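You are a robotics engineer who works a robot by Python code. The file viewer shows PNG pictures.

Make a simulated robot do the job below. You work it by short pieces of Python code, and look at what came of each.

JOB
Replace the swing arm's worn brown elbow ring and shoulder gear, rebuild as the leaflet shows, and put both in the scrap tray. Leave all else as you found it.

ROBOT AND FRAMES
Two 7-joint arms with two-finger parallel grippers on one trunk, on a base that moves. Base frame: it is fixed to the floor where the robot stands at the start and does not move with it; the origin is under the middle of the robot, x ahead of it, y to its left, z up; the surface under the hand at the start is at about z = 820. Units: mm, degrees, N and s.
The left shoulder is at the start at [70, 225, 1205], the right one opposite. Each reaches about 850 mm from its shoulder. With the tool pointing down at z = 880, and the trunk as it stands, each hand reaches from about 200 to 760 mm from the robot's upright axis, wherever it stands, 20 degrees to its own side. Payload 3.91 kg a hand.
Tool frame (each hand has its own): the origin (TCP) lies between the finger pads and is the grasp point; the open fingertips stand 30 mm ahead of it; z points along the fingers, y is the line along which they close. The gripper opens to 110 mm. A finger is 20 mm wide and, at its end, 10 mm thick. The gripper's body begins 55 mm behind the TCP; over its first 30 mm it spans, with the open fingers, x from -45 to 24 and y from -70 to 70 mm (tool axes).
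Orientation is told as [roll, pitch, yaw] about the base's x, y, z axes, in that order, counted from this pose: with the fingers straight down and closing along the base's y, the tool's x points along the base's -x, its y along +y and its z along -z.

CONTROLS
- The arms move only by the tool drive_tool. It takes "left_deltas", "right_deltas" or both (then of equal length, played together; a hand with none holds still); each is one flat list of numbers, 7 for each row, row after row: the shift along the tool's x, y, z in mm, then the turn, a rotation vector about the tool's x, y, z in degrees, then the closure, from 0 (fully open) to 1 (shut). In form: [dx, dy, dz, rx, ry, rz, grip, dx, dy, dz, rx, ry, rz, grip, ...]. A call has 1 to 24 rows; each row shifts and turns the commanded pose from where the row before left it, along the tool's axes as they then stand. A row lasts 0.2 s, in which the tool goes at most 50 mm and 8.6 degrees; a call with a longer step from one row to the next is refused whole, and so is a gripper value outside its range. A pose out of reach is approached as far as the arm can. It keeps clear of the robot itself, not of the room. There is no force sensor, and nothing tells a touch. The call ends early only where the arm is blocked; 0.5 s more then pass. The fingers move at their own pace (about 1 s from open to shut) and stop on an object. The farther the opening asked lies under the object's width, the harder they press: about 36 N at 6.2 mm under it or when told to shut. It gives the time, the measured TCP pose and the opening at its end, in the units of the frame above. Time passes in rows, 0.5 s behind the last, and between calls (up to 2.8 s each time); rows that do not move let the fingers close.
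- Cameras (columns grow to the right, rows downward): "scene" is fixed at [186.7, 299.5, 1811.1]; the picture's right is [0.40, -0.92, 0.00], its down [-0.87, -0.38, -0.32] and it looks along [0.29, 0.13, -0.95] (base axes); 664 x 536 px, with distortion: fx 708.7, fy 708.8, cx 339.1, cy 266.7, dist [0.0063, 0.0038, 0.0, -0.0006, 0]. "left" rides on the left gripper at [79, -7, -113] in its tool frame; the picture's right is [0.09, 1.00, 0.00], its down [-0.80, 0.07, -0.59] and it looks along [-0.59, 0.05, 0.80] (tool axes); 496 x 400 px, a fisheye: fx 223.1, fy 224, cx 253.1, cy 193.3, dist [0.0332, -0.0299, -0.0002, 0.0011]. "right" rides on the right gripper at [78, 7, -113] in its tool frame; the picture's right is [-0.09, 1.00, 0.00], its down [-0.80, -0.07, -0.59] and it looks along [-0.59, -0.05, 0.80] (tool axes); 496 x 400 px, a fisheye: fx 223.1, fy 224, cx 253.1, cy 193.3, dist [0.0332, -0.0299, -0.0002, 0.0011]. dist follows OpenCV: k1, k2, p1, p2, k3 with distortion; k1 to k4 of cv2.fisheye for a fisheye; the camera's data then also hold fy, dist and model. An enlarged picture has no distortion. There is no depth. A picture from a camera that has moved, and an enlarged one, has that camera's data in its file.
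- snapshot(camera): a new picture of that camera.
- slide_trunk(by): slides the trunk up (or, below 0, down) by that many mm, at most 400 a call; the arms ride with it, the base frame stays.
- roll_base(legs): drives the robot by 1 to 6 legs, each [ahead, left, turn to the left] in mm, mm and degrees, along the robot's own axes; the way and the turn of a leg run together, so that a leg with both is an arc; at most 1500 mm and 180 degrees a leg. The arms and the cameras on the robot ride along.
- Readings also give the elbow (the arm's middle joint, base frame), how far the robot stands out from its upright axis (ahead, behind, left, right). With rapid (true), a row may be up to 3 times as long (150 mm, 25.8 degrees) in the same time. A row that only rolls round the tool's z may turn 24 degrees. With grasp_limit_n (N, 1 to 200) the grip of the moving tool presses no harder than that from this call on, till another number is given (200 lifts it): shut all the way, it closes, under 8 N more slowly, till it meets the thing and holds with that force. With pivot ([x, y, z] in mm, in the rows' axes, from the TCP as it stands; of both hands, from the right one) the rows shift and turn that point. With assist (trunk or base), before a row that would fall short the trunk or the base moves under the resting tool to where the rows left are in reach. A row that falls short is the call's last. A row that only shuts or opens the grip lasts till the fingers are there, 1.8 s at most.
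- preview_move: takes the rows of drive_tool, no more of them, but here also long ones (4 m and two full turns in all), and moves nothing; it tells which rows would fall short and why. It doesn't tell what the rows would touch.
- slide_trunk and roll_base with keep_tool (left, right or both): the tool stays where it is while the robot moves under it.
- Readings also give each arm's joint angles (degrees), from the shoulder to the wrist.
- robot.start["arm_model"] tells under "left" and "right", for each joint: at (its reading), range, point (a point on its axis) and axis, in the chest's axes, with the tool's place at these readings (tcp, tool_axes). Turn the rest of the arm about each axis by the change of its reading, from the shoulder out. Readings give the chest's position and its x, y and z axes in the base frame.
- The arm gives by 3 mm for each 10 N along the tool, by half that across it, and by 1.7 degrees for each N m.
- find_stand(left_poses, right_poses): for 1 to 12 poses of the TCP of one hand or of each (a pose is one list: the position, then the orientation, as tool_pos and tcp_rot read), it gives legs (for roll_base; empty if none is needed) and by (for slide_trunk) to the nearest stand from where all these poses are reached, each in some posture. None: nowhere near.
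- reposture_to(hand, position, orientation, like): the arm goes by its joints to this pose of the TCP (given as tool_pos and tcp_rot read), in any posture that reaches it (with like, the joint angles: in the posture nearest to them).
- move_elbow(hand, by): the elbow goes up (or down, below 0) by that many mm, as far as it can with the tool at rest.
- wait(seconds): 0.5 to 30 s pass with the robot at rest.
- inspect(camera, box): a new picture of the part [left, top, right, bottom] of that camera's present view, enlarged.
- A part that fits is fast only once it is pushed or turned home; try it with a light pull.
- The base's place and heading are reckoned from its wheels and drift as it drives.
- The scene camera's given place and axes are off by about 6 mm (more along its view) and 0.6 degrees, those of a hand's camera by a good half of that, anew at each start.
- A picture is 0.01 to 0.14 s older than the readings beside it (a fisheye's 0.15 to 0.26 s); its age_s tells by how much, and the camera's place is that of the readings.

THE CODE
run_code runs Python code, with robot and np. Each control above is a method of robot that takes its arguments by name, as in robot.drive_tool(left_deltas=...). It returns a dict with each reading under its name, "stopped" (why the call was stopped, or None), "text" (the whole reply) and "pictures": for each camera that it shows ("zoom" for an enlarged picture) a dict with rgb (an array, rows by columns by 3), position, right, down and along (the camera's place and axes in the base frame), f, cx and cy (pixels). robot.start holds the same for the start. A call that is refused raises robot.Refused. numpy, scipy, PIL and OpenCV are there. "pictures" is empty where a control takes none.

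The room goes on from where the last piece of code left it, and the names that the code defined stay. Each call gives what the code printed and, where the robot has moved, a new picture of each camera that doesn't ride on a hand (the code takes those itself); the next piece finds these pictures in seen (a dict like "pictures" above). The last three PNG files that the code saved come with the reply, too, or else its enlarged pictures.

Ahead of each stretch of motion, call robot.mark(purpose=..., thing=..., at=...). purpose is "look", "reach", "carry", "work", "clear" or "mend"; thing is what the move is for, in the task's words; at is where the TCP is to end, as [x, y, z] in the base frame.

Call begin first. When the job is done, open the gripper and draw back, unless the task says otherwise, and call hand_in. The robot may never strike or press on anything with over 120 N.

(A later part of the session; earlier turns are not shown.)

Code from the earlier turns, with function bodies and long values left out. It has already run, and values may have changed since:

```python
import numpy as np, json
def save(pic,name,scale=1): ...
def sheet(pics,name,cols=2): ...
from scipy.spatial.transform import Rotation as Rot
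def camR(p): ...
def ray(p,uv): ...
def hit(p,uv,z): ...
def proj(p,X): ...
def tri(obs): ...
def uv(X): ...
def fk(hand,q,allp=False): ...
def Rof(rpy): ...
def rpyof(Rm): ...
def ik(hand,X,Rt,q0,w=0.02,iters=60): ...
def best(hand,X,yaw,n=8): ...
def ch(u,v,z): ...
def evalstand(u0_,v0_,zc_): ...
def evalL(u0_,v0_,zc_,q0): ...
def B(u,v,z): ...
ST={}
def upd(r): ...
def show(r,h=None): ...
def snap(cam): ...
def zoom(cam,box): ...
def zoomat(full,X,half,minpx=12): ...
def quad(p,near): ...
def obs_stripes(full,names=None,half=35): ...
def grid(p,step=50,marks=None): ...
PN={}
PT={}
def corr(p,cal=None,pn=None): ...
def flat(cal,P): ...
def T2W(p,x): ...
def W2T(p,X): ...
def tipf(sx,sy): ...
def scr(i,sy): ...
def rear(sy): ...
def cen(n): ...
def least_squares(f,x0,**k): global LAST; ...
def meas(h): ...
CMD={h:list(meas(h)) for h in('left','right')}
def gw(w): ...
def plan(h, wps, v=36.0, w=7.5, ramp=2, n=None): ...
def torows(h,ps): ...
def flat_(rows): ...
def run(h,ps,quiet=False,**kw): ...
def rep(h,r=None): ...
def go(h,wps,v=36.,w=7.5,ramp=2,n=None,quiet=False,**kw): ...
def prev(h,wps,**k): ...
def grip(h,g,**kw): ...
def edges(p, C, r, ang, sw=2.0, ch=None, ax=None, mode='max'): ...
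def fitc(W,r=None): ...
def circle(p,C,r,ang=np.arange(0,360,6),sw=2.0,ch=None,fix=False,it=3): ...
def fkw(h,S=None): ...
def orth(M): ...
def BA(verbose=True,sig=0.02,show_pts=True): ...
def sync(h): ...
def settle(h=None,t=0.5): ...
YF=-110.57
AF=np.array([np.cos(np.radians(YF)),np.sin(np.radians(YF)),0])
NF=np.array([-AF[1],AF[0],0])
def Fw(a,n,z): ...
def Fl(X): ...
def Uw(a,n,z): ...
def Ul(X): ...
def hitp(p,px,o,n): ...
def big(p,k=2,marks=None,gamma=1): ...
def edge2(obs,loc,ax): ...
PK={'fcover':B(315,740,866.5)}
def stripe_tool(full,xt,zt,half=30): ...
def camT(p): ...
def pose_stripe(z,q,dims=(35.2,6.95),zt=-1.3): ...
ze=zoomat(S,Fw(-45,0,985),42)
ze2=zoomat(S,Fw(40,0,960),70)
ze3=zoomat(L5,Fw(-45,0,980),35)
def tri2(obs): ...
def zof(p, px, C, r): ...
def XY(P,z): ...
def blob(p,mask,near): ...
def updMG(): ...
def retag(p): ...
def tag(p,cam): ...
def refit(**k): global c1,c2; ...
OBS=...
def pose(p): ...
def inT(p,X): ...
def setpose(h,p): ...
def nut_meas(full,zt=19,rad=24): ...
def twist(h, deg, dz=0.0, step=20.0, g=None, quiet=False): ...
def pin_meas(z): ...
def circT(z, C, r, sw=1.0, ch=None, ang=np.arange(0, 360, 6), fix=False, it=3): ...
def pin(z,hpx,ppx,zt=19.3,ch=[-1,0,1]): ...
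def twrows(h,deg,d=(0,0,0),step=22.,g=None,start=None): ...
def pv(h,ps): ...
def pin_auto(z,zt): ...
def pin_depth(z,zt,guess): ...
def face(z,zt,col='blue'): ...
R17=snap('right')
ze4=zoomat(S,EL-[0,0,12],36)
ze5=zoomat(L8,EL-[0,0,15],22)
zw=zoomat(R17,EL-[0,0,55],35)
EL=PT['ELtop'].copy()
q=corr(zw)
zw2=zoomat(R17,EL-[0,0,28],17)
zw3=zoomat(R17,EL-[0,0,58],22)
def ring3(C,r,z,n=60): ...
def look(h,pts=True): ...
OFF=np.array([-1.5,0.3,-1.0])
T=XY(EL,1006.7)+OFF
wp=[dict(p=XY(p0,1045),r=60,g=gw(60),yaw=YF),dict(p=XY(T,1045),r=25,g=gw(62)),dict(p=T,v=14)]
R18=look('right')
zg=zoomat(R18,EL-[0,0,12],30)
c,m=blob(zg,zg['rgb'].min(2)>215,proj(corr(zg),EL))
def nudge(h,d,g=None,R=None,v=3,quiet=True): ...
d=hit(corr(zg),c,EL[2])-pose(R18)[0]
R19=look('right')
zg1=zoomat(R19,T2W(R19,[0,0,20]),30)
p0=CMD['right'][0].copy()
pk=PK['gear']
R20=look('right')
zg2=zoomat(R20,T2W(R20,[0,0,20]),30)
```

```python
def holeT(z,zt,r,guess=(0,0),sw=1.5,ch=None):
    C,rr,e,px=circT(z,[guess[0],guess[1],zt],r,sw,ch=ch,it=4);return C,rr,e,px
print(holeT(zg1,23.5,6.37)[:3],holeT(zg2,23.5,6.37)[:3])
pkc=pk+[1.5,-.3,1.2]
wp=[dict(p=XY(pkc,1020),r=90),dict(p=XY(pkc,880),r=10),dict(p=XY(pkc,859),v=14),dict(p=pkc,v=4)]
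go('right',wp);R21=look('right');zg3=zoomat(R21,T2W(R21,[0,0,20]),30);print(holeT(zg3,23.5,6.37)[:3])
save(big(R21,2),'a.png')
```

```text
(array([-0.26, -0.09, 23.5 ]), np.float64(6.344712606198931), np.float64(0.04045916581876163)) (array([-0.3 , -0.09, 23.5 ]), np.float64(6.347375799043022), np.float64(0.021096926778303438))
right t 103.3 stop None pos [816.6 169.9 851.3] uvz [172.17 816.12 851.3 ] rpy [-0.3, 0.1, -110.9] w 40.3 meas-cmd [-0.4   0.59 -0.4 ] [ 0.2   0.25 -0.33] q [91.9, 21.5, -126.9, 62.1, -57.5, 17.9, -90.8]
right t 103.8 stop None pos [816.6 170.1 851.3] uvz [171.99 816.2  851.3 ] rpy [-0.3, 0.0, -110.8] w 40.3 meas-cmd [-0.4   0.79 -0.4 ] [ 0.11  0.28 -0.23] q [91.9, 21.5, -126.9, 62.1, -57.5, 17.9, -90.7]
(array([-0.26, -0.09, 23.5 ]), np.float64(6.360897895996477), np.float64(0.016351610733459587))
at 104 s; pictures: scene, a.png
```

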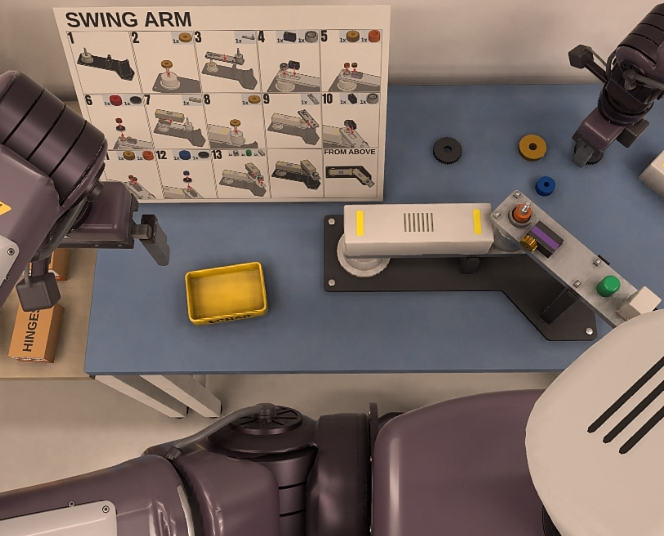

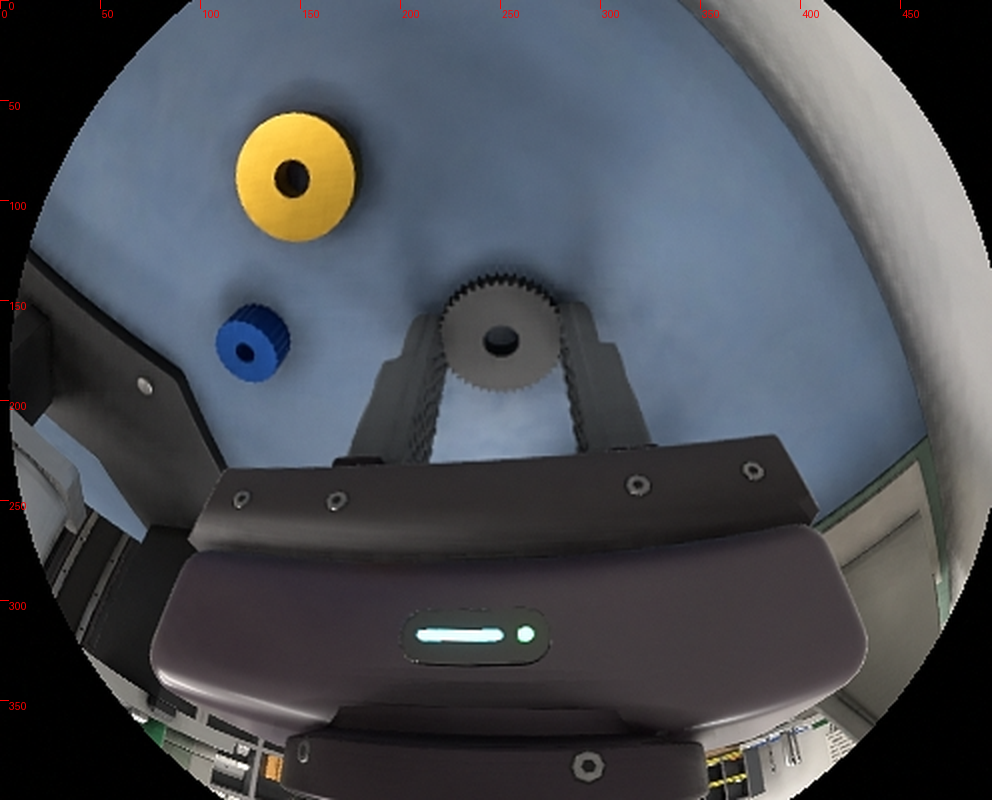

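```python
robot.mark(purpose='clear',thing='black elbow gear',at=(pk+[0,0,40]).round().tolist())
p,Rm=CMD['right'];run('right',[(p+[0,0,-1.0],Rm,1.0),(p+[0,0,-1.0],Rm,gw(58))],quiet=True)
PK['gear_cmd']=[a.copy() for a in CMD['right']]
R22=look('right');zg4=zoomat(R22,T2W(R22,[0,0,20]),30);print(holeT(zg4,23.5,6.37)[:3])
zr=zoomat(R22,PT['ring'],28);C,r,e,px=circle(zr,PT['ring'],21,sw=3,ch=[-1,0,1]);print('ring',C-PT['ring'],r,e);OBS.append((zr,'ring',proj(corr(zr),C)))
S=snap('scene');L9=snap('left');obs_stripes(L9,['y1','y2'],half=32)
zs1=zoomat(S,Fw(-18,-6,970),42);zs2=zoomat(L9,Fw(-8,-8,970),24);zs3=zoomat(L9,EL-[0,0,20],22)
save(big(zs1,2,gamma=.7),'a.png');sheet([big(zs2,2,gamma=.7),big(zs3,2,gamma=.7)],'b.png')
```

```text
right t 105.1 stop None pos [816.6 170.2 850.9] uvz [171.9  816.24 850.9 ] rpy [-0.3, -0.1, -110.8] w 58.2 meas-cmd [-0.4   0.89  0.2 ] [ 0.01  0.32 -0.23] q [91.8, 21.4, -127.0, 61.8, -57.5, 18.0, -90.8]
(array([-0.21, -0.01, 23.5 ]), np.float64(6.37306935095734), np.float64(0.011174815832369678))
ring [0.15 0.35 0.  ] 20.93758024219886 0.030080418013904264
left y1 [-190.99  642.14  940.17] [34.66  9.45 34.68  9.41]
left y2 [-36.53 646.01 940.18] [34.67  9.37 34.7   9.37]
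at 105 s; pictures: scene, a.png, b.png
```

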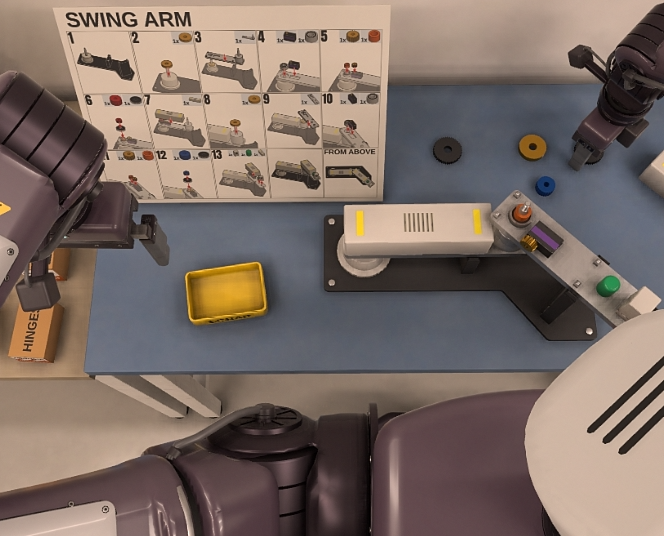

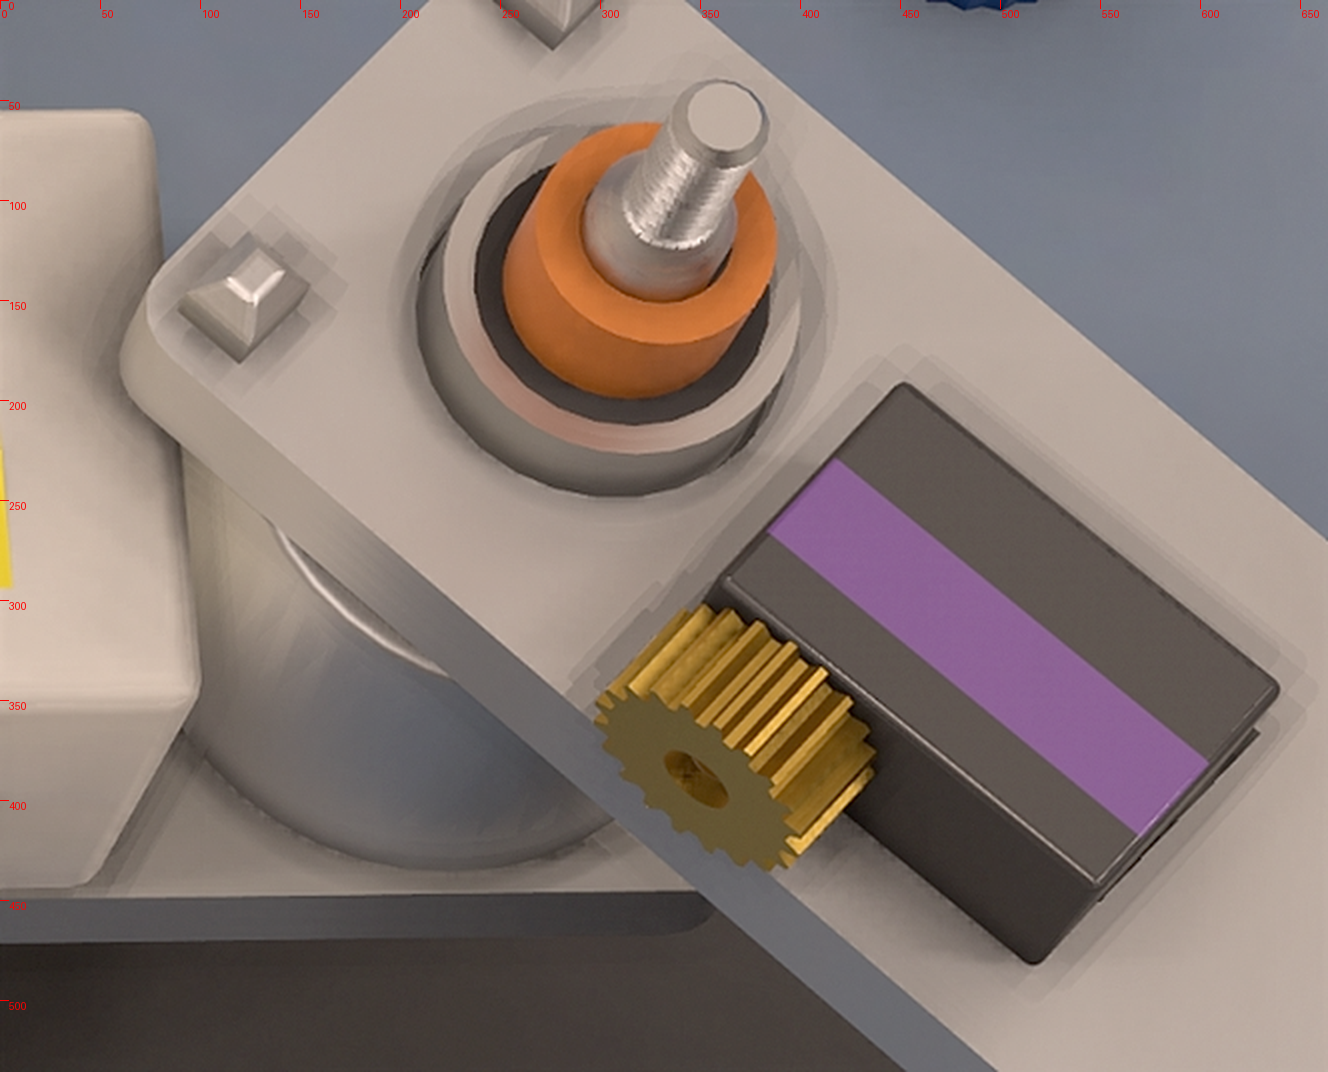

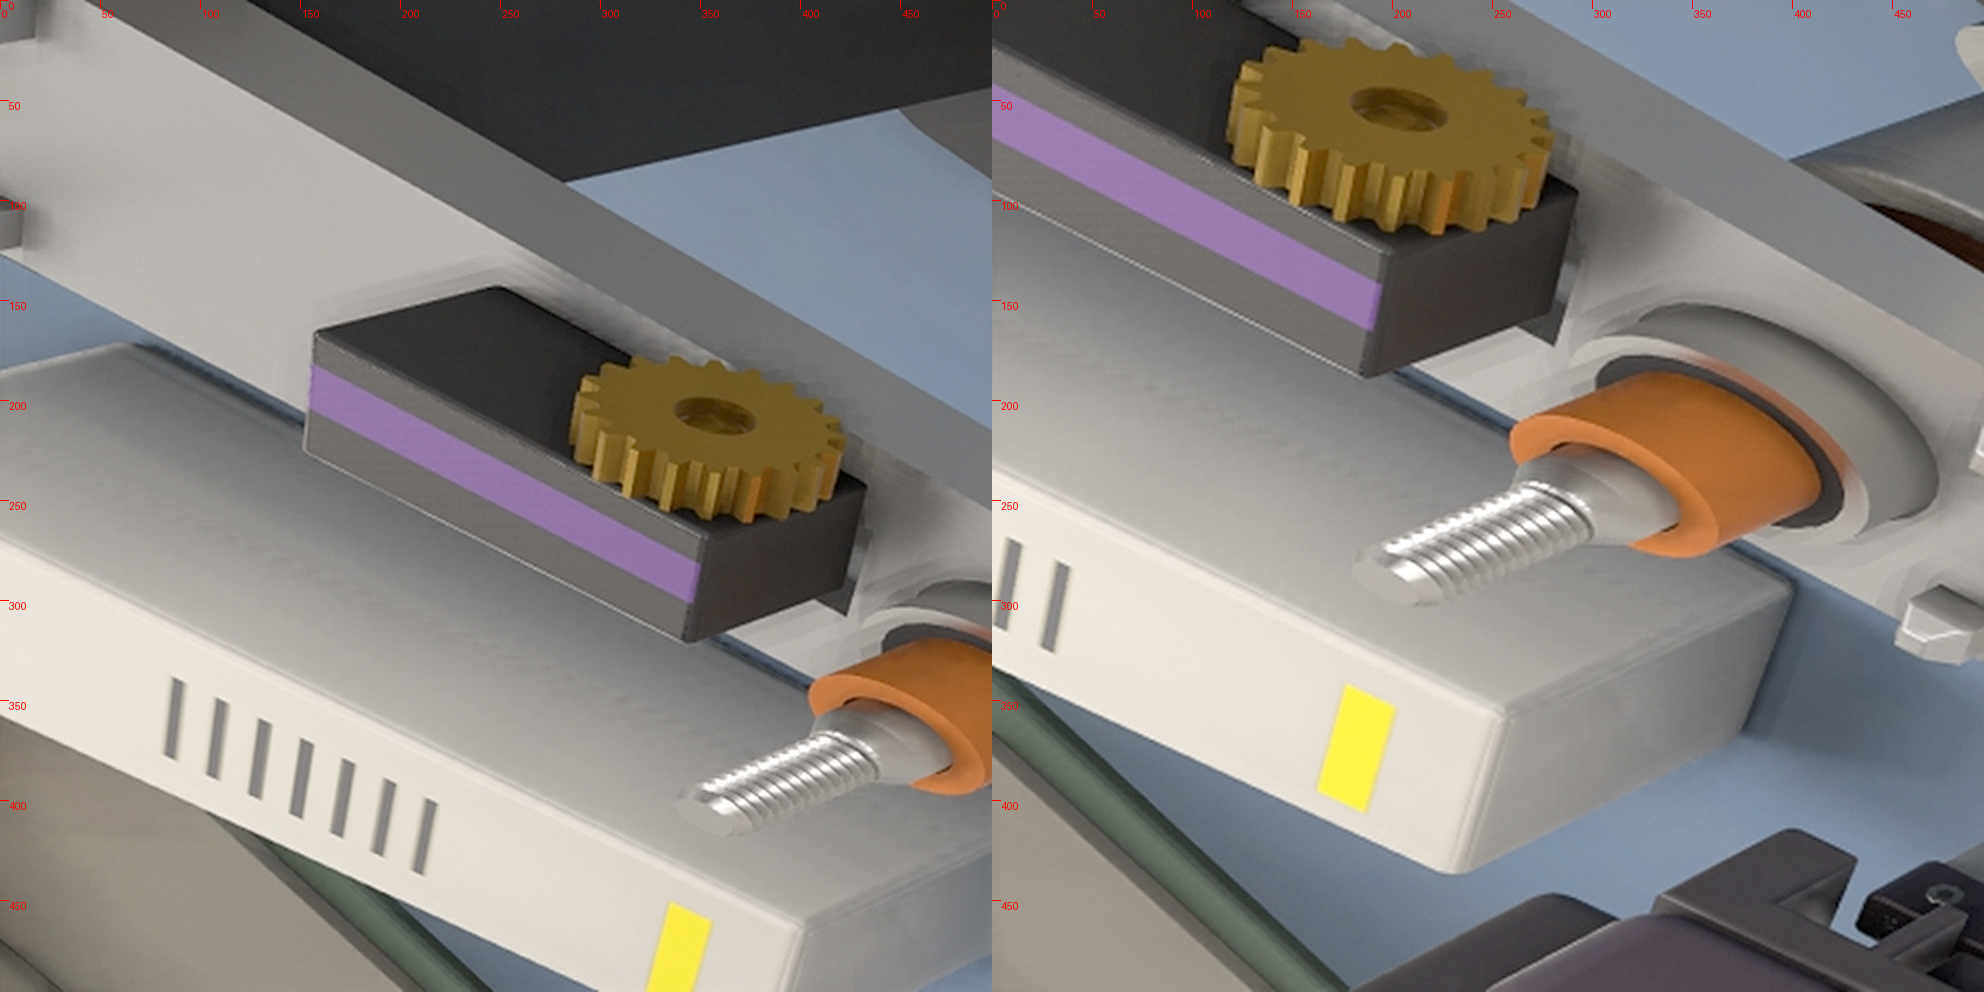

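```python
OBS.append((zs3,'ELtop',np.array([201,285.5])))
refit(verbose=False);EL=PT['ELtop'].copy();print(EL,Fl(EL),PN['left',105.1])
SV={}
for n,a,b in[('rear-far-top',(453,190),(346,322)),('front-far-top',(641,345),(151,226)),('front-near-top',(549,444),(157,166)),('rear-near-top',(361,289),(354,268)),('front-near-bot',(517,484),(250,142)),('pinion',(348,390),(357.5,208))]:
    X,e=tri2([(zs1,a),(zs2,b)]);SV[n]=X;print(n,Fl(X),e)
print('rear-near-bot',Fl(hitp(zs2,(434,242),SV['rear-near-top'],AF)))
print('pocket far front',Fl(hit(corr(zs1),(629,368),955.5)),'far rear',Fl(hit(corr(zs2),(423,308),955.5)),'near front',Fl(hit(corr(zs1),(551,451),955.5)))
# the servo as it stood at first
print('at first: top corners',[Fl(hit(corr(ze2),p,974)).round(1) for p in[(358,172.5),(314,219),(206,126)]],'pocket',[Fl(hit(corr(ze2),p,955.5)).round(1) for p in[(344,195),(297,244.5),(185.5,149)]])
print(tri2([(ze2,(314,219)),(ze3,(79,93))]),tri2([(ze2,(358,172.5)),(ze3,(74,133))]))
C,r,e,px=circle(zs1,XY(EL,975),10,sw=1,ch=None,ang=np.arange(120,260,4));print('spacer',Fl(C),r,e)
C,r,e,px=circle(zs1,XY(EL,963),15,sw=1.2,ch=None,ang=np.arange(120,260,4));print('bearing',Fl(C),r,e)
```

```text
[602.68 240.33 999.03] [-44.21   0.02 999.03] [ 0.11  0.61  0.2   0.07 -0.05 -0.07]
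rear-far-top [-21.26   5.77 974.4 ] [0.2 0.2]
front-far-top [ 18.02   5.95 975.3 ] [0.04 0.04]
front-near-top [ 18.44 -18.04 975.05] [0.19 0.19]
rear-near-top [-20.64 -18.71 974.83] [0.32 0.32]
front-near-bot [ 18.61 -18.08 955.58] [0.21 0.21]
pinion [-11.49 -29.38 965.36] [0.14 0.14]
rear-near-bot [-20.64 -18.93 955.51]
pocket far front [ 18.65  11.21 955.5 ] far rear [-22.22  11.14 955.5 ] near front [ 18.76  -9.4  955.5 ]
at first: top corners [array([ 18.2,   9.6, 974. ]), array([ 18.3,  -9.7, 974. ]), array([-20.8,  -9.4, 974. ])] pocket [array([ 19.2,  10.8, 955.5]), array([ 19.2, -10.1, 955.5]), array([-21.8, -10. , 955.5])]
(array([572.93, 185.27, 972.5 ]), array([0.61, 0.61])) (array([591.11, 178.57, 972.57]), array([0.69, 0.69]))
spacer [-44.69   1.38 975.  ] 10.052575898231169 0.026312669802063482
bearing [-44.71   1.34 963.  ] 15.004116952312339 0.012294939102023505
at 105 s; pictures: none, as the robot has not moved
```

```python
def stripe_now(full,n,half=30):
    X=cen(n);z=zoomat(full,X,half);q=quad(z,proj(corr(z),X))
    if q is None: return None
    return hit(corr(z),q,X[2]).mean(0)-X
print(stripe_now(S,'y1'),stripe_now(S,'y2'))
for z in(ze,ze4,zs1):
    C,r,e,px=circle(z,EL,3,sw=1.2,ch=[-1,0,0],it=4);print(Fl(C),r,e)
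c,m=blob(zg1,zg1['rgb'].min(2)>215,(232,329));print(hit(camT(zg1),c,7.5))
save(big(zs1,2,marks=px),'a.png')
```

```text
[-0.05 -0.43  0.  ] [0.84 0.06 0.  ]
[-44.19   0.19 999.03] 2.9802170318165793 0.01649793398034549
[-44.86   1.1  999.03] 2.9966432795170586 0.048810047102057164
[-44.83   1.05 999.03] 2.948573503700386 0.019078171478155603
[-0.03 -0.66  7.5 ]
at 105 s; pictures: a.png
```

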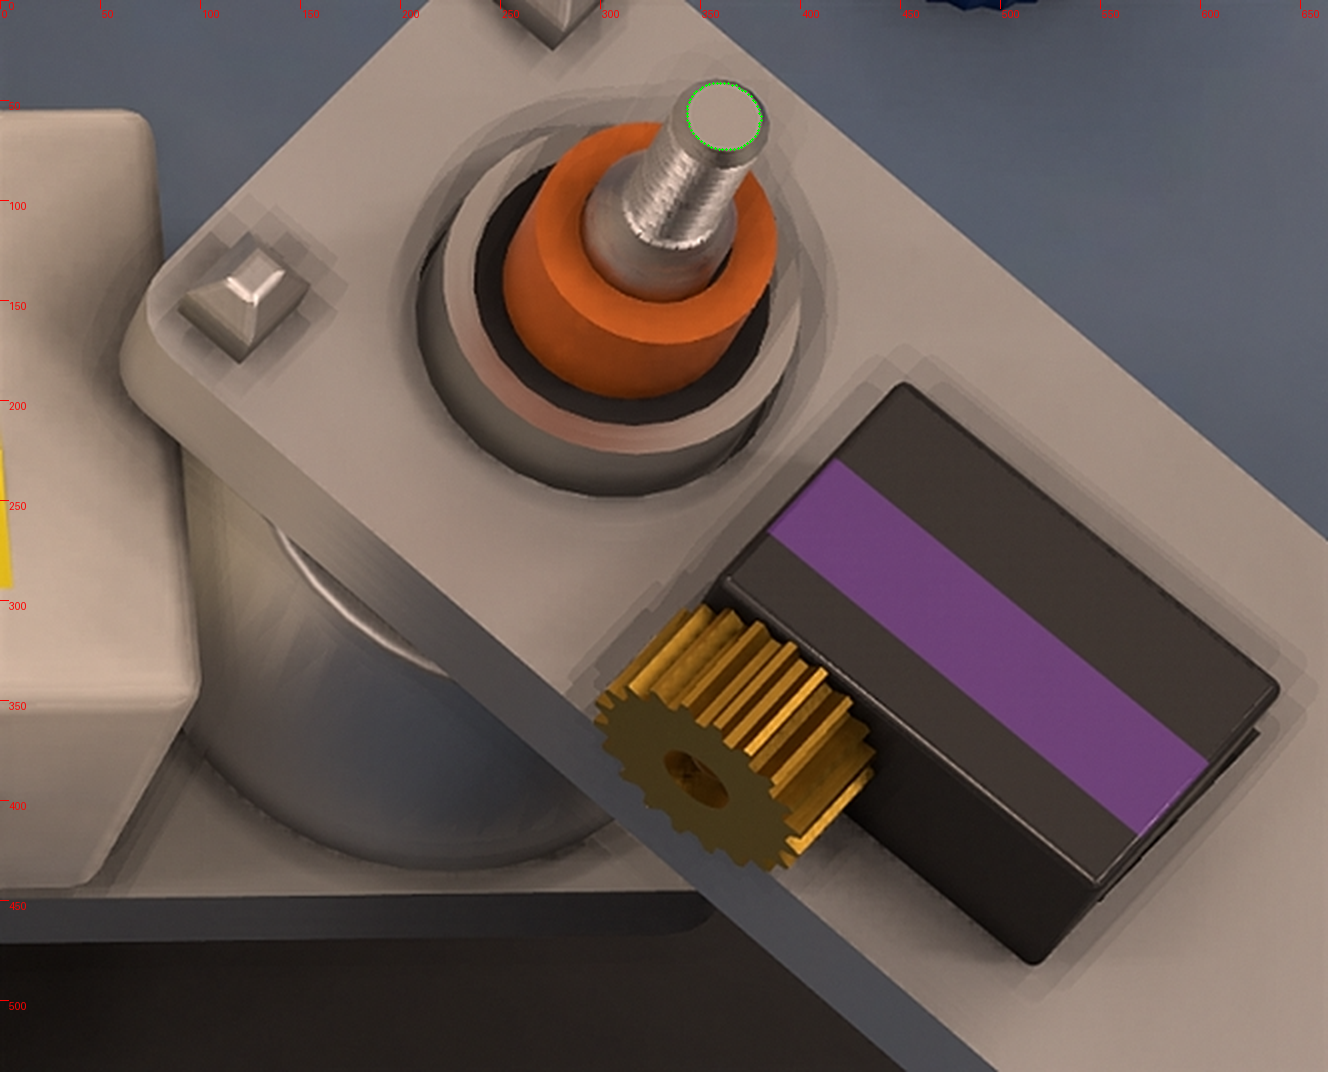

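```python
OBS=[o for o in OBS if not(o[0]['t']>26 and (o[1][:2] in('y1','y2') or o[1]=='ELtop'))]
for k in [k for k in PN if k[0]=='left' and k[1]>26]: PN.pop(k)
refit(verbose=False)
def pin_scene(S,guess):
    z=zoomat(S,guess,14);C,r,e,px=circle(z,guess,3,sw=1.2,ch=[-1,0,0],it=4);print('pin',C,Fl(C),round(r,2),round(e,3));return C
EL=pin_scene(S,Fw(-44.8,1.05,999.0))
setpose('right',R22);p0=CMD['right'][0].copy()
robot.mark(purpose='reach',thing='orange spacer',at=XY(EL,995).round().tolist())
T=XY(EL,995)+np.array([-0.3,0.0,-0.3])
wp=[dict(p=XY(p0,1045),r=110,g=gw(50),yaw=YF),dict(p=XY(T,1045),r=14,g=gw(36)),dict(p=T,v=16)]
go('right',wp);R23=look('right')
def pin_hand(full,EL):
    z=zoomat(full,EL,22);c,m=blob(z,z['rgb'].min(2)>0.85*z['rgb'][tuple(proj(corr(z),EL).round().astype(int)[::-1])].min(),proj(corr(z),EL))
    C,r,e,px=circle(z,hit(corr(z),c,EL[2]),3,sw=.6,ch=[-1,0,0],it=3);d=C-pose(full)[0];print('pin-TCP',d,'r',round(r,2),round(e,3),'vs map',C-EL);return d,z,px
d,z,px=pin_hand(R23,EL);save(big(z,2,marks=px),'a.png')
```

```text
pin [603.97 240.59 999.  ] [-44.92   1.13 999.  ] 2.96 0.014
right t 108.8 stop None pos [602.4 239.6 993.7] uvz [ 22.35 647.91 993.7 ] rpy [0.3, 0.0, -110.5] w 36.1 meas-cmd [-1.27 -0.99 -1.  ] [-0.11 -0.28  0.07] q [113.5, 21.5, -115.6, 110.3, -67.2, 14.5, -49.5]
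right t 109.3 stop None pos [601.5 240.7 993.5] uvz [ 20.98 647.53 993.5 ] rpy [0.3, 0.0, -110.5] w 36.1 meas-cmd [-2.17  0.11 -1.2 ] [-0.11 -0.28  0.07] q [113.5, 21.5, -115.7, 110.2, -67.2, 14.4, -49.5]
pin-TCP [ 1.17 -0.29  4.92] r 2.99 0.034 vs map [-1.14 -0.89  0.  ]
at 109 s; pictures: scene, a.png
```

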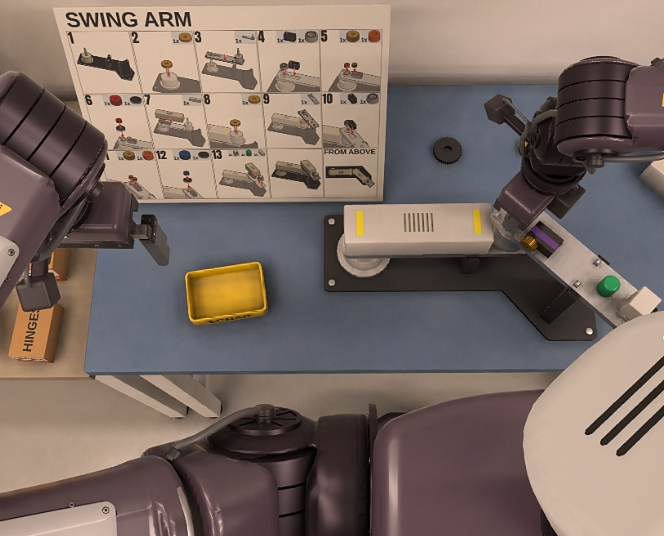

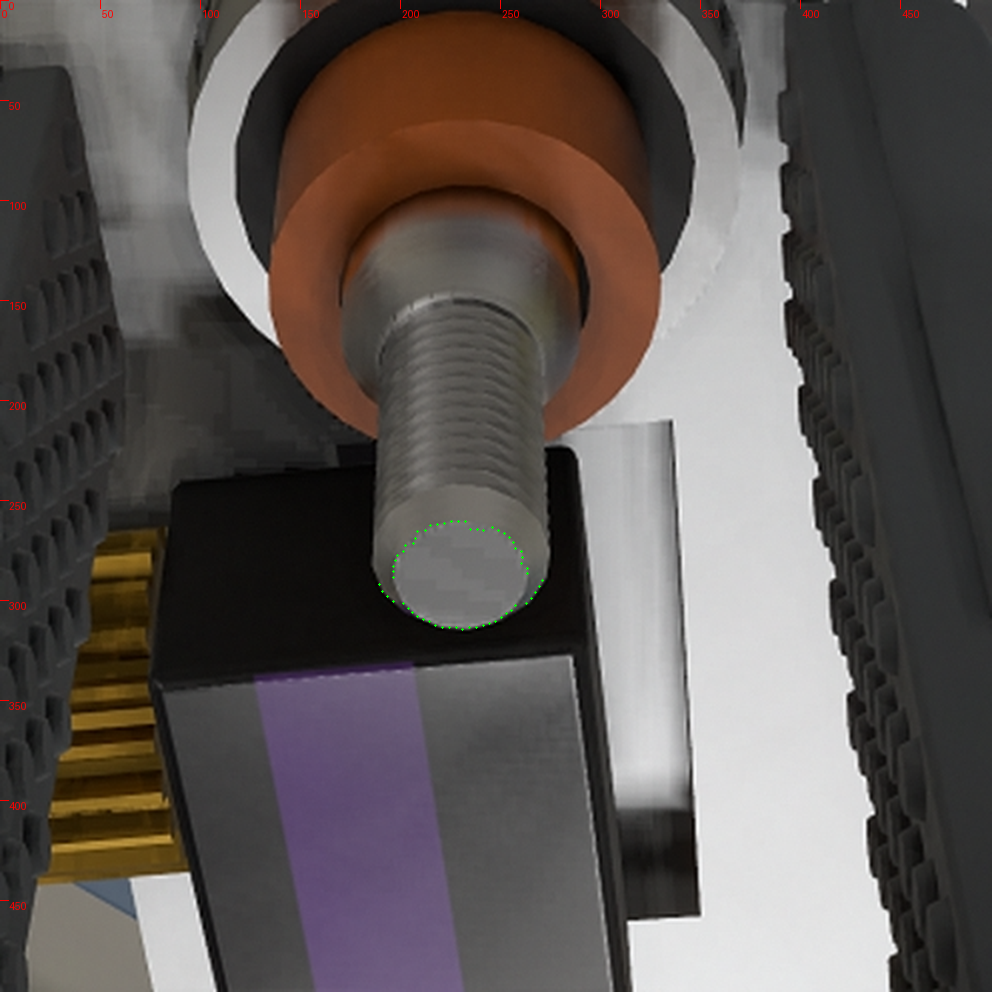

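```python
def circ3(z,zt,r,guess=(0,0),sw=1.5,ch=None,ang=np.arange(0,360,6)):
    C,rr,e,px=circT(z,[guess[0],guess[1],zt],r,sw,ch=ch,ang=ang,it=4);o=camT(z)['position'];C2=o+(C-o)*r/rr
    return C2,rr,e,px
zsp=zoomat(R23,T2W(R23,[0,0,19]),22)
a=circ3(zsp,19,10.0,(0,1),ang=np.r_[np.arange(-150,-20,4),np.arange(20,150,4)],ch=[-1,.5,.5]);print(a[:3])
b=circ3(zsp,31,15.0,(0,1),ang=np.r_[np.arange(-120,-50,3),np.arange(50,120,3)],ch=[-1,-1,-1]);print(b[:3])
save(big(zsp,2,marks=np.r_[a[3],b[3]]),'a.png')
```

```text
(array([ 0.63,  1.37, 18.3 ]), np.float64(10.054977654484167), np.float64(0.0193390284005428))
(array([ 0.58,  1.28, 30.47]), np.float64(15.056197190544225), np.float64(0.037685712998037246))
at 109 s; pictures: a.png
```

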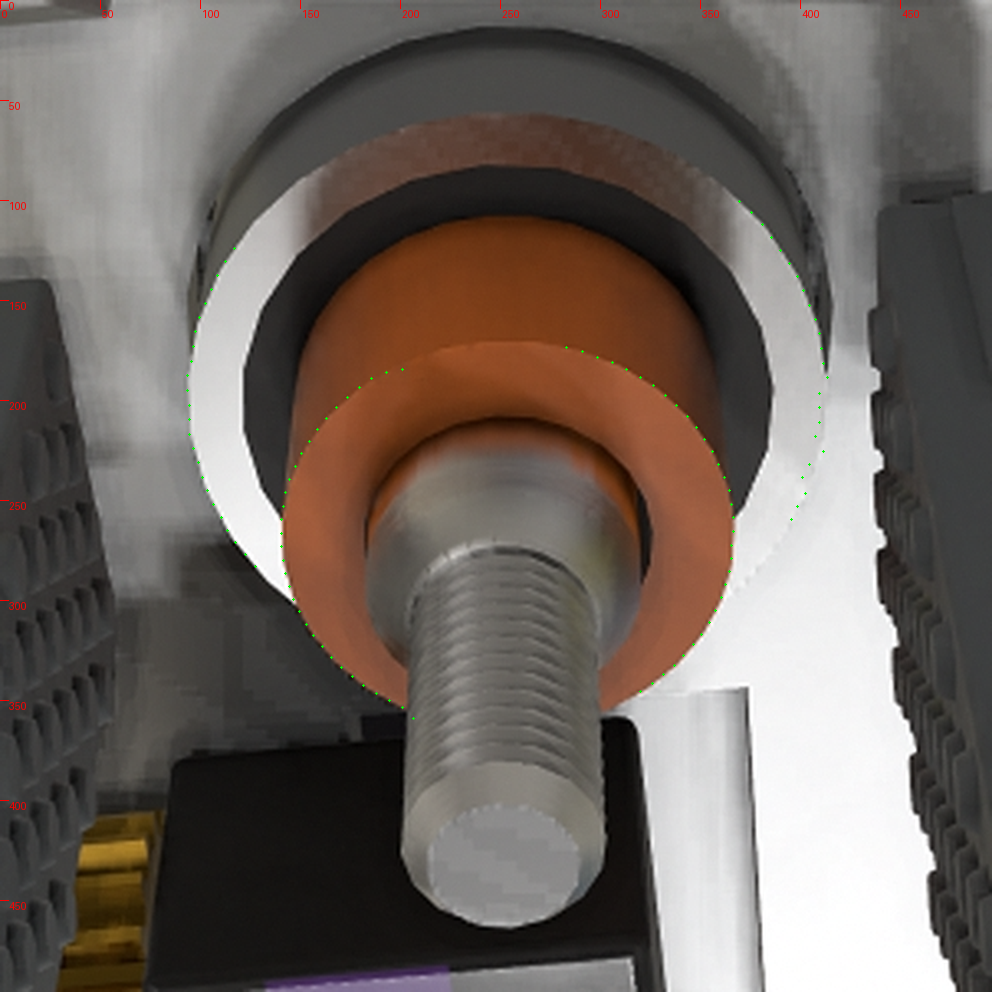

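```python
def tnudge(h,dt,**k): return nudge(h,CMD[h][1]@np.array(dt,float),**k)
tnudge('right',[0.5,1.3,-1.5],g=gw(28));grip('right',1.0);R24=look('right')
zsp1=zoomat(R24,T2W(R24,[0,0,19]),22);angs=np.r_[np.arange(-150,-115,3),np.arange(-65,65,4),np.arange(115,150,3)]
a=circ3(zsp1,20,10.0,(0,0),ang=angs,ch=None);print(a[:3])
SPcmd=[x.copy() for x in CMD['right']];SPpose=pose(R24)
CMD['right'][0]=pose(R24)[0].copy();p0=CMD['right'][0].copy()
PK['spacer']=B(140,738,851.5);pk=PK['spacer'];pkc=pk+[1,-.3,.6]
robot.mark(purpose='carry',thing='orange spacer',at=pk.round().tolist())
wp=[dict(p=p0+[0,0,54],r=10,v=9),dict(p=XY(pkc,1030),r=70),dict(p=XY(pkc,880),r=10),dict(p=XY(pkc,860),v=14),dict(p=pkc,v=4)]
go('right',wp);R25=look('right');zsp2=zoomat(R25,T2W(R25,[0,0,19]),22);b=circ3(zsp2,20,10.0,(0,0),ang=angs,ch=None);print(b[:3],pose(R25)[0])
sheet([big(zsp1,1.5,a[3]),big(zsp2,1.5,b[3])],'a.png')
```

```text
right t 110.8 stop None pos [603.5 240.4 995. ] uvz [ 22.06 649.24 995.  ] rpy [0.1, 0.2, -110.5] w 18.6 meas-cmd [-1.56 -0.21 -1.2 ] [ 0.15 -0.16  0.07] q [113.5, 21.9, -115.5, 110.1, -67.1, 14.8, -49.9]
right t 111.3 stop None pos [603.6 240.4 995. ] uvz [ 22.1  649.33 995.  ] rpy [0.1, 0.2, -110.5] w 18.6 meas-cmd [-1.46 -0.21 -1.2 ] [ 0.15 -0.16  0.07] q [113.6, 21.9, -115.5, 110.1, -67.1, 14.8, -49.9]
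(array([ 0.36, -0.02, 19.62]), np.float64(10.02906730953846), np.float64(0.021928611965709166))
right t 115.6 stop None pos [733.1 168.1 850.6] uvz [140.3  738.92 850.6 ] rpy [0.2, 0.2, -110.5] w 18.6 meas-cmd [-0.03  0.39 -1.5 ] [ 0.12 -0.26  0.07] q [96.1, 28.1, -127.4, 85.8, -55.6, 7.5, -78.0]
right t 116.1 stop None pos [733.1 168.1 850.6] uvz [140.3  738.92 850.6 ] rpy [0.2, 0.2, -110.5] w 18.6 meas-cmd [-0.03  0.39 -1.5 ] [ 0.12 -0.26  0.07] q [96.1, 28.1, -127.4, 85.8, -55.6, 7.4, -78.0]
(array([ 0.38, -0.02, 19.59]), np.float64(10.031563652124015), np.float64(0.013112360905264353)) [733.23 167.95 851.39]
at 116 s; pictures: scene, a.png
```

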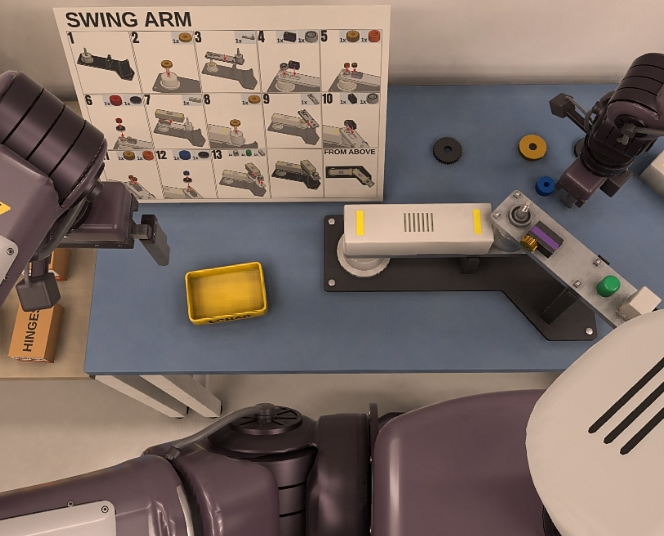

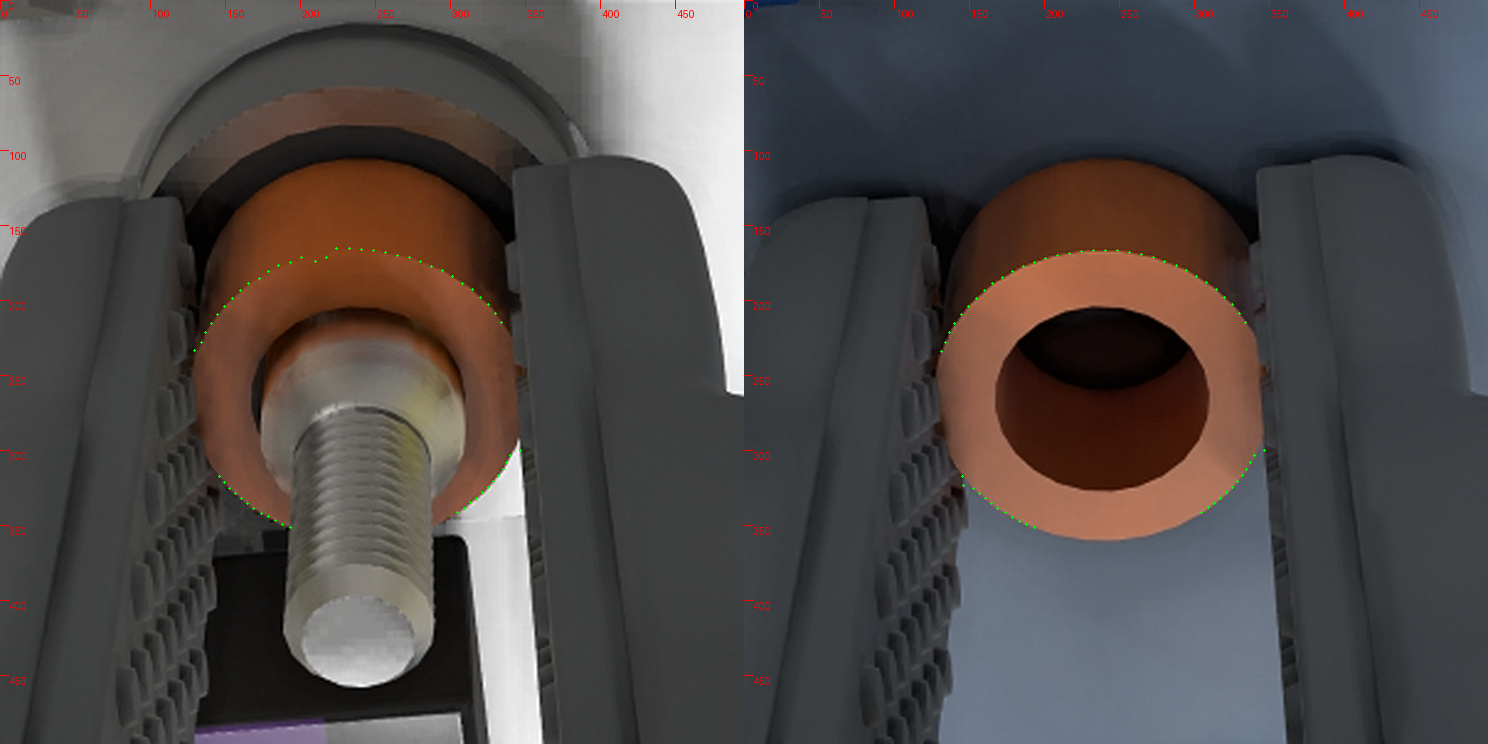

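```python
robot.mark(purpose='clear',thing='orange spacer',at=(pk+[0,0,40]).round().tolist())
PK['spacer_cmd']=[a.copy() for a in CMD['right']]
grip('right',gw(34),quiet=True);R26=look('right');zsp3=zoomat(R26,T2W(R26,[0,0,19]),22);print(circ3(zsp3,20,10.0,(0,0),ch=None)[:3])
def tilt(yaw,th):  # th>0: fingers point toward +n (away from the robot)
    Rz=Rof([0,0,yaw]);ax=np.cross([0,0,-1.],NF);return Rot.from_rotvec(ax*np.radians(th)).as_matrix()@Rz
def ikw(h,X,Rt,q0):
    A=np.array(ST['chest axes']).T;return ik(h,A.T@(X-np.array(ST['chest position'])),A.T@Rt,q0)
for yaw,q0 in((YF+90,[120,22,-116,110,-66,17,-135]),(YF-90,[120,22,-116,110,-66,17,45])):
    for sg in(1,-1):
        q=q0
        for th in(0,15,30,45,60,75):
            Rt=tilt(yaw,sg*th);q,e,mg,el=ikw('right',Fw(-1.5,0,972)-30*Rt[:,2],Rt,q);print(round(yaw),sg*th,round(e,1),round(mg),q.round(0),el.round(0))
```

```text
right t 117.1 stop None pos [733.9 166.8 850.7] uvz [141.82 739.13 850.7 ] rpy [0.2, 0.1, -110.5] w 33.8 meas-cmd [ 0.77 -0.91 -1.4 ] [ 0.02 -0.22  0.07] q [96.1, 28.1, -127.5, 85.7, -55.6, 7.5, -78.1]
(array([ 0.25,  0.07, 19.95]), np.float64(10.004154647480535), np.float64(0.012452693811542126))
-21 0 0.0 18 [ 117.   27. -118.  119.  -66.   14. -138.] [ 315. -350.  118.]
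-21 15 0.0 16 [ 123.   14. -121.  122.  -68.    8. -124.] [ 320. -283.  151.]
-21 30 0.0 13 [ 127.   -3. -124.  123.  -71.    5. -110.] [ 311. -193.  171.]
-21 45 0.0 2 [ 127.  -21. -125.  119.  -78.    6.  -99.] [ 293. -107.  156.]
-21 60 54.8 0 [ 120.  -23. -129.  112.  -84.    6.  -92.] [307. -96. 124.]
-21 75 135.1 0 [ 110.  -23. -137.  102.  -84.    8.  -86.] [325. -98.  82.]
-21 0 0.0 18 [ 117.   27. -118.  119.  -66.   14. -138.] [ 315. -350.  118.]
-21 -15 0.0 21 [ 113.   35. -117.  113.  -63.   25. -149.] [ 305. -387.   91.]
-21 -30 0.0 16 [ 110.   38. -120.  105.  -57.   39. -156.] [ 301. -400.   75.]
-21 -45 0.0 12 [ 109.   37. -128.   97.  -48.   55. -160.] [ 305. -397.   69.]
-21 -60 0.0 10 [ 107.   34. -137.   90.  -29.   72. -154.] [ 315. -386.   59.]
-21 -75 0.0 7 [  97.   34. -140.   82.    2.   86. -132.] [ 322. -386.   17.]
-201 0 0.0 16 [ 115.   28. -115.  118.  -68.   13.   41.] [ 317. -354.  107.]
-201 15 0.0 15 [ 121.   15. -120.  122.  -69.    7.   55.] [ 323. -286.  146.]
-201 30 0.0 12 [ 126.   -3. -123.  122.  -72.    5.   69.] [ 313. -195.  169.]
-201 45 0.0 2 [ 127.  -21. -125.  119.  -78.    5.   81.] [ 294. -108.  156.]
-201 60 54.8 0 [ 120.  -23. -129.  112.  -84.    6.   88.] [307. -96. 124.]
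-201 75 135.0 0 [ 111.  -23. -137.  102.  -84.    8.   94.] [325. -98.  82.]
-201 0 0.0 16 [ 115.   28. -115.  118.  -68.   13.   41.] [ 317. -354.  107.]
-201 -15 0.0 17 [ 108.   37. -112.  112.  -67.   23.   30.] [ 308. -392.   72.]
-201 -30 0.0 18 [ 103.   40. -110.  104.  -66.   35.   20.] [ 303. -408.   46.]
-201 -45 0.0 19 [  98.   40. -112.   94.  -65.   49.   11.] [ 306. -407.   26.]
-201 -60 0.0 20 [  95.   37. -117.   84.  -64.   66.    3.] [ 318. -392.   12.]
-201 -75 0.0 20 [  93.   31. -127.   75.  -53.   85.    3.] [ 331. -370.    0.]
at 117 s; pictures: scene, 343_zoom.png
```

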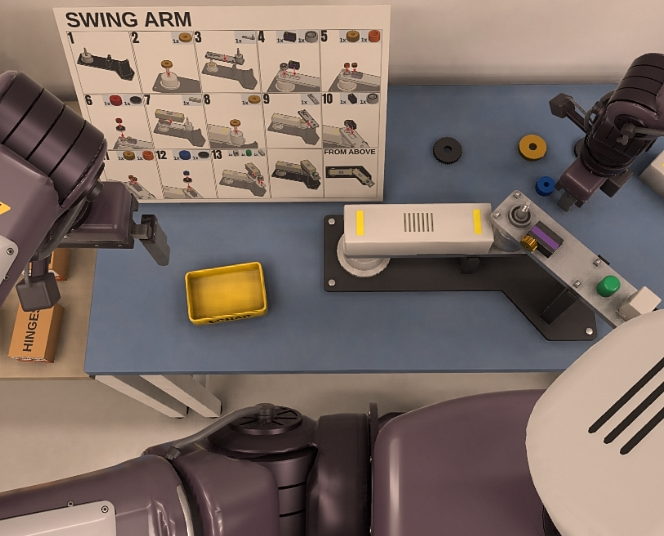

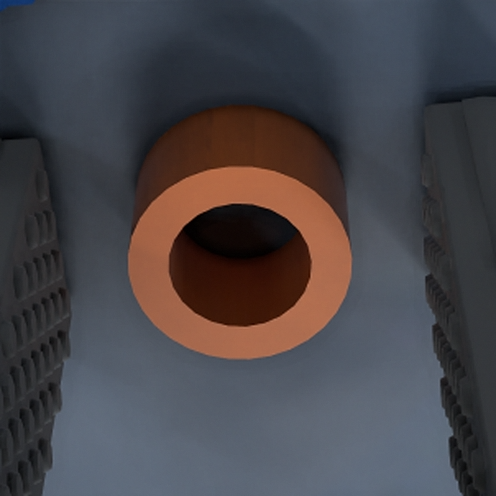

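```python
setpose('right',R26);p0=CMD['right'][0].copy()
Rg=tilt(YF+90,30);TIP=Fw(-1.35,-14,963.8);G0=TIP-30*Rg[:,2]
robot.mark(purpose='mend',thing='tipped forearm servo',at=G0.round().tolist())
pre=G0-30*Rg[:,2]
wp=[dict(p=XY(p0,1000),r=60,yaw=YF+15,g=gw(40)),dict(p=XY(pre,1075)+NF*30,r=50,R=tilt(YF+80,18),g=gw(48)),dict(p=pre-14*Rg[:,2],R=Rg,r=8),dict(p=pre,v=12)]
prev('right',wp)
ps=plan('right',wp)
print(np.array([np.r_[Fl(p+30*R_[:,2]),rpyof(R_)] for p,R_,g in ps]).round(0))
```

```text
19 rows: every row is in reach
[[ -22.  148.  829.    0.    0. -110.]
 [ -22.  148.  855.    0.    0. -107.]
 [ -22.  148.  890.    0.    0. -104.]
 [ -21.  148.  924.    0.    0. -100.]
 [ -20.  137.  957.    0.    0.  -96.]
 [ -18.  127.  973.    1.   -1.  -90.]
 [ -16.  116.  983.    2.   -3.  -83.]
 [ -14.  102.  993.    3.   -5.  -76.]
 [ -12.   86. 1001.    4.   -7.  -69.]
 [ -10.   69. 1009.    4.   -9.  -63.]
 [  -8.   53. 1017.    4.  -11.  -56.]
 [  -6.   37. 1026.    4.  -13.  -49.]
 [  -4.   22. 1032.    4.  -15.  -42.]
 [  -3.   11. 1035.    4.  -17.  -35.]
 [  -2.   -9. 1033.    3.  -21.  -29.]
 [  -1.  -26. 1016.    1.  -26.  -24.]
 [  -1.  -34. 1000.   -0.  -30.  -21.]
 [  -1.  -30.  992.   -0.  -30.  -21.]
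 [  -1.  -29.  990.   -0.  -30.  -21.]]
at 117 s; pictures: scene
```

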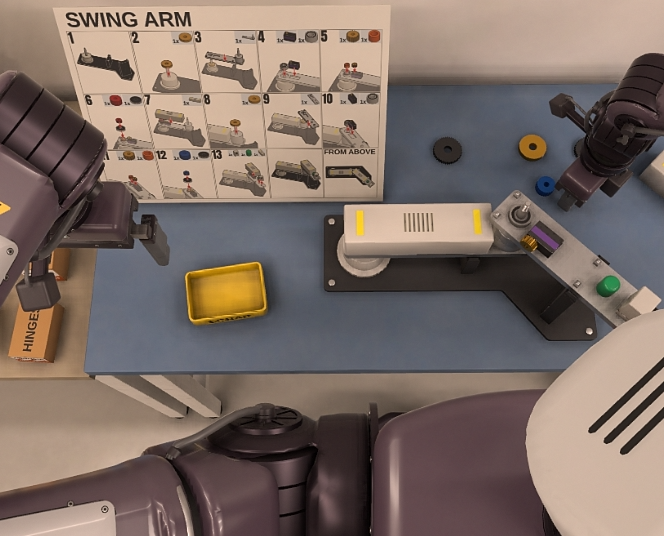

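```python
run('right',ps);R27=look('right')
zv=zoomat(R27,Fw(-4,-12,968),34)
K=[SV[k] for k in SV]+[EL]
save(big(zv,2,marks=proj(corr(zv),K),gamma=.75),'a.png');print(pose(R27)[0]-pre,rpyof(pose(R27)[1]),rpyof(Rg))
```

```text
right t 121.4 stop None pos [ 545.3  215.4 1018.2] uvz [  21.6  585.9 1018.2] rpy [0.2, -30.2, -20.8] w 47.1 meas-cmd [-1.11 -0.26  2.44] [ 0.09 -0.25 -0.13] q [133.5, -7.0, -119.6, 125.5, -68.8, 11.5, -105.0]
right t 121.9 stop None pos [ 545.6  215.9 1018.6] uvz [  21.26  586.38 1018.6 ] rpy [0.2, -30.1, -20.8] w 47.1 meas-cmd [-0.81  0.24  2.84] [ 0.13 -0.15 -0.13] q [133.5, -6.9, -119.6, 125.4, -68.8, 11.6, -105.1]
[-0.9  -0.09  2.33] [  0.17 -30.08 -20.75] [  0.   -30.   -20.57]
at 122 s; pictures: scene, a.png
```

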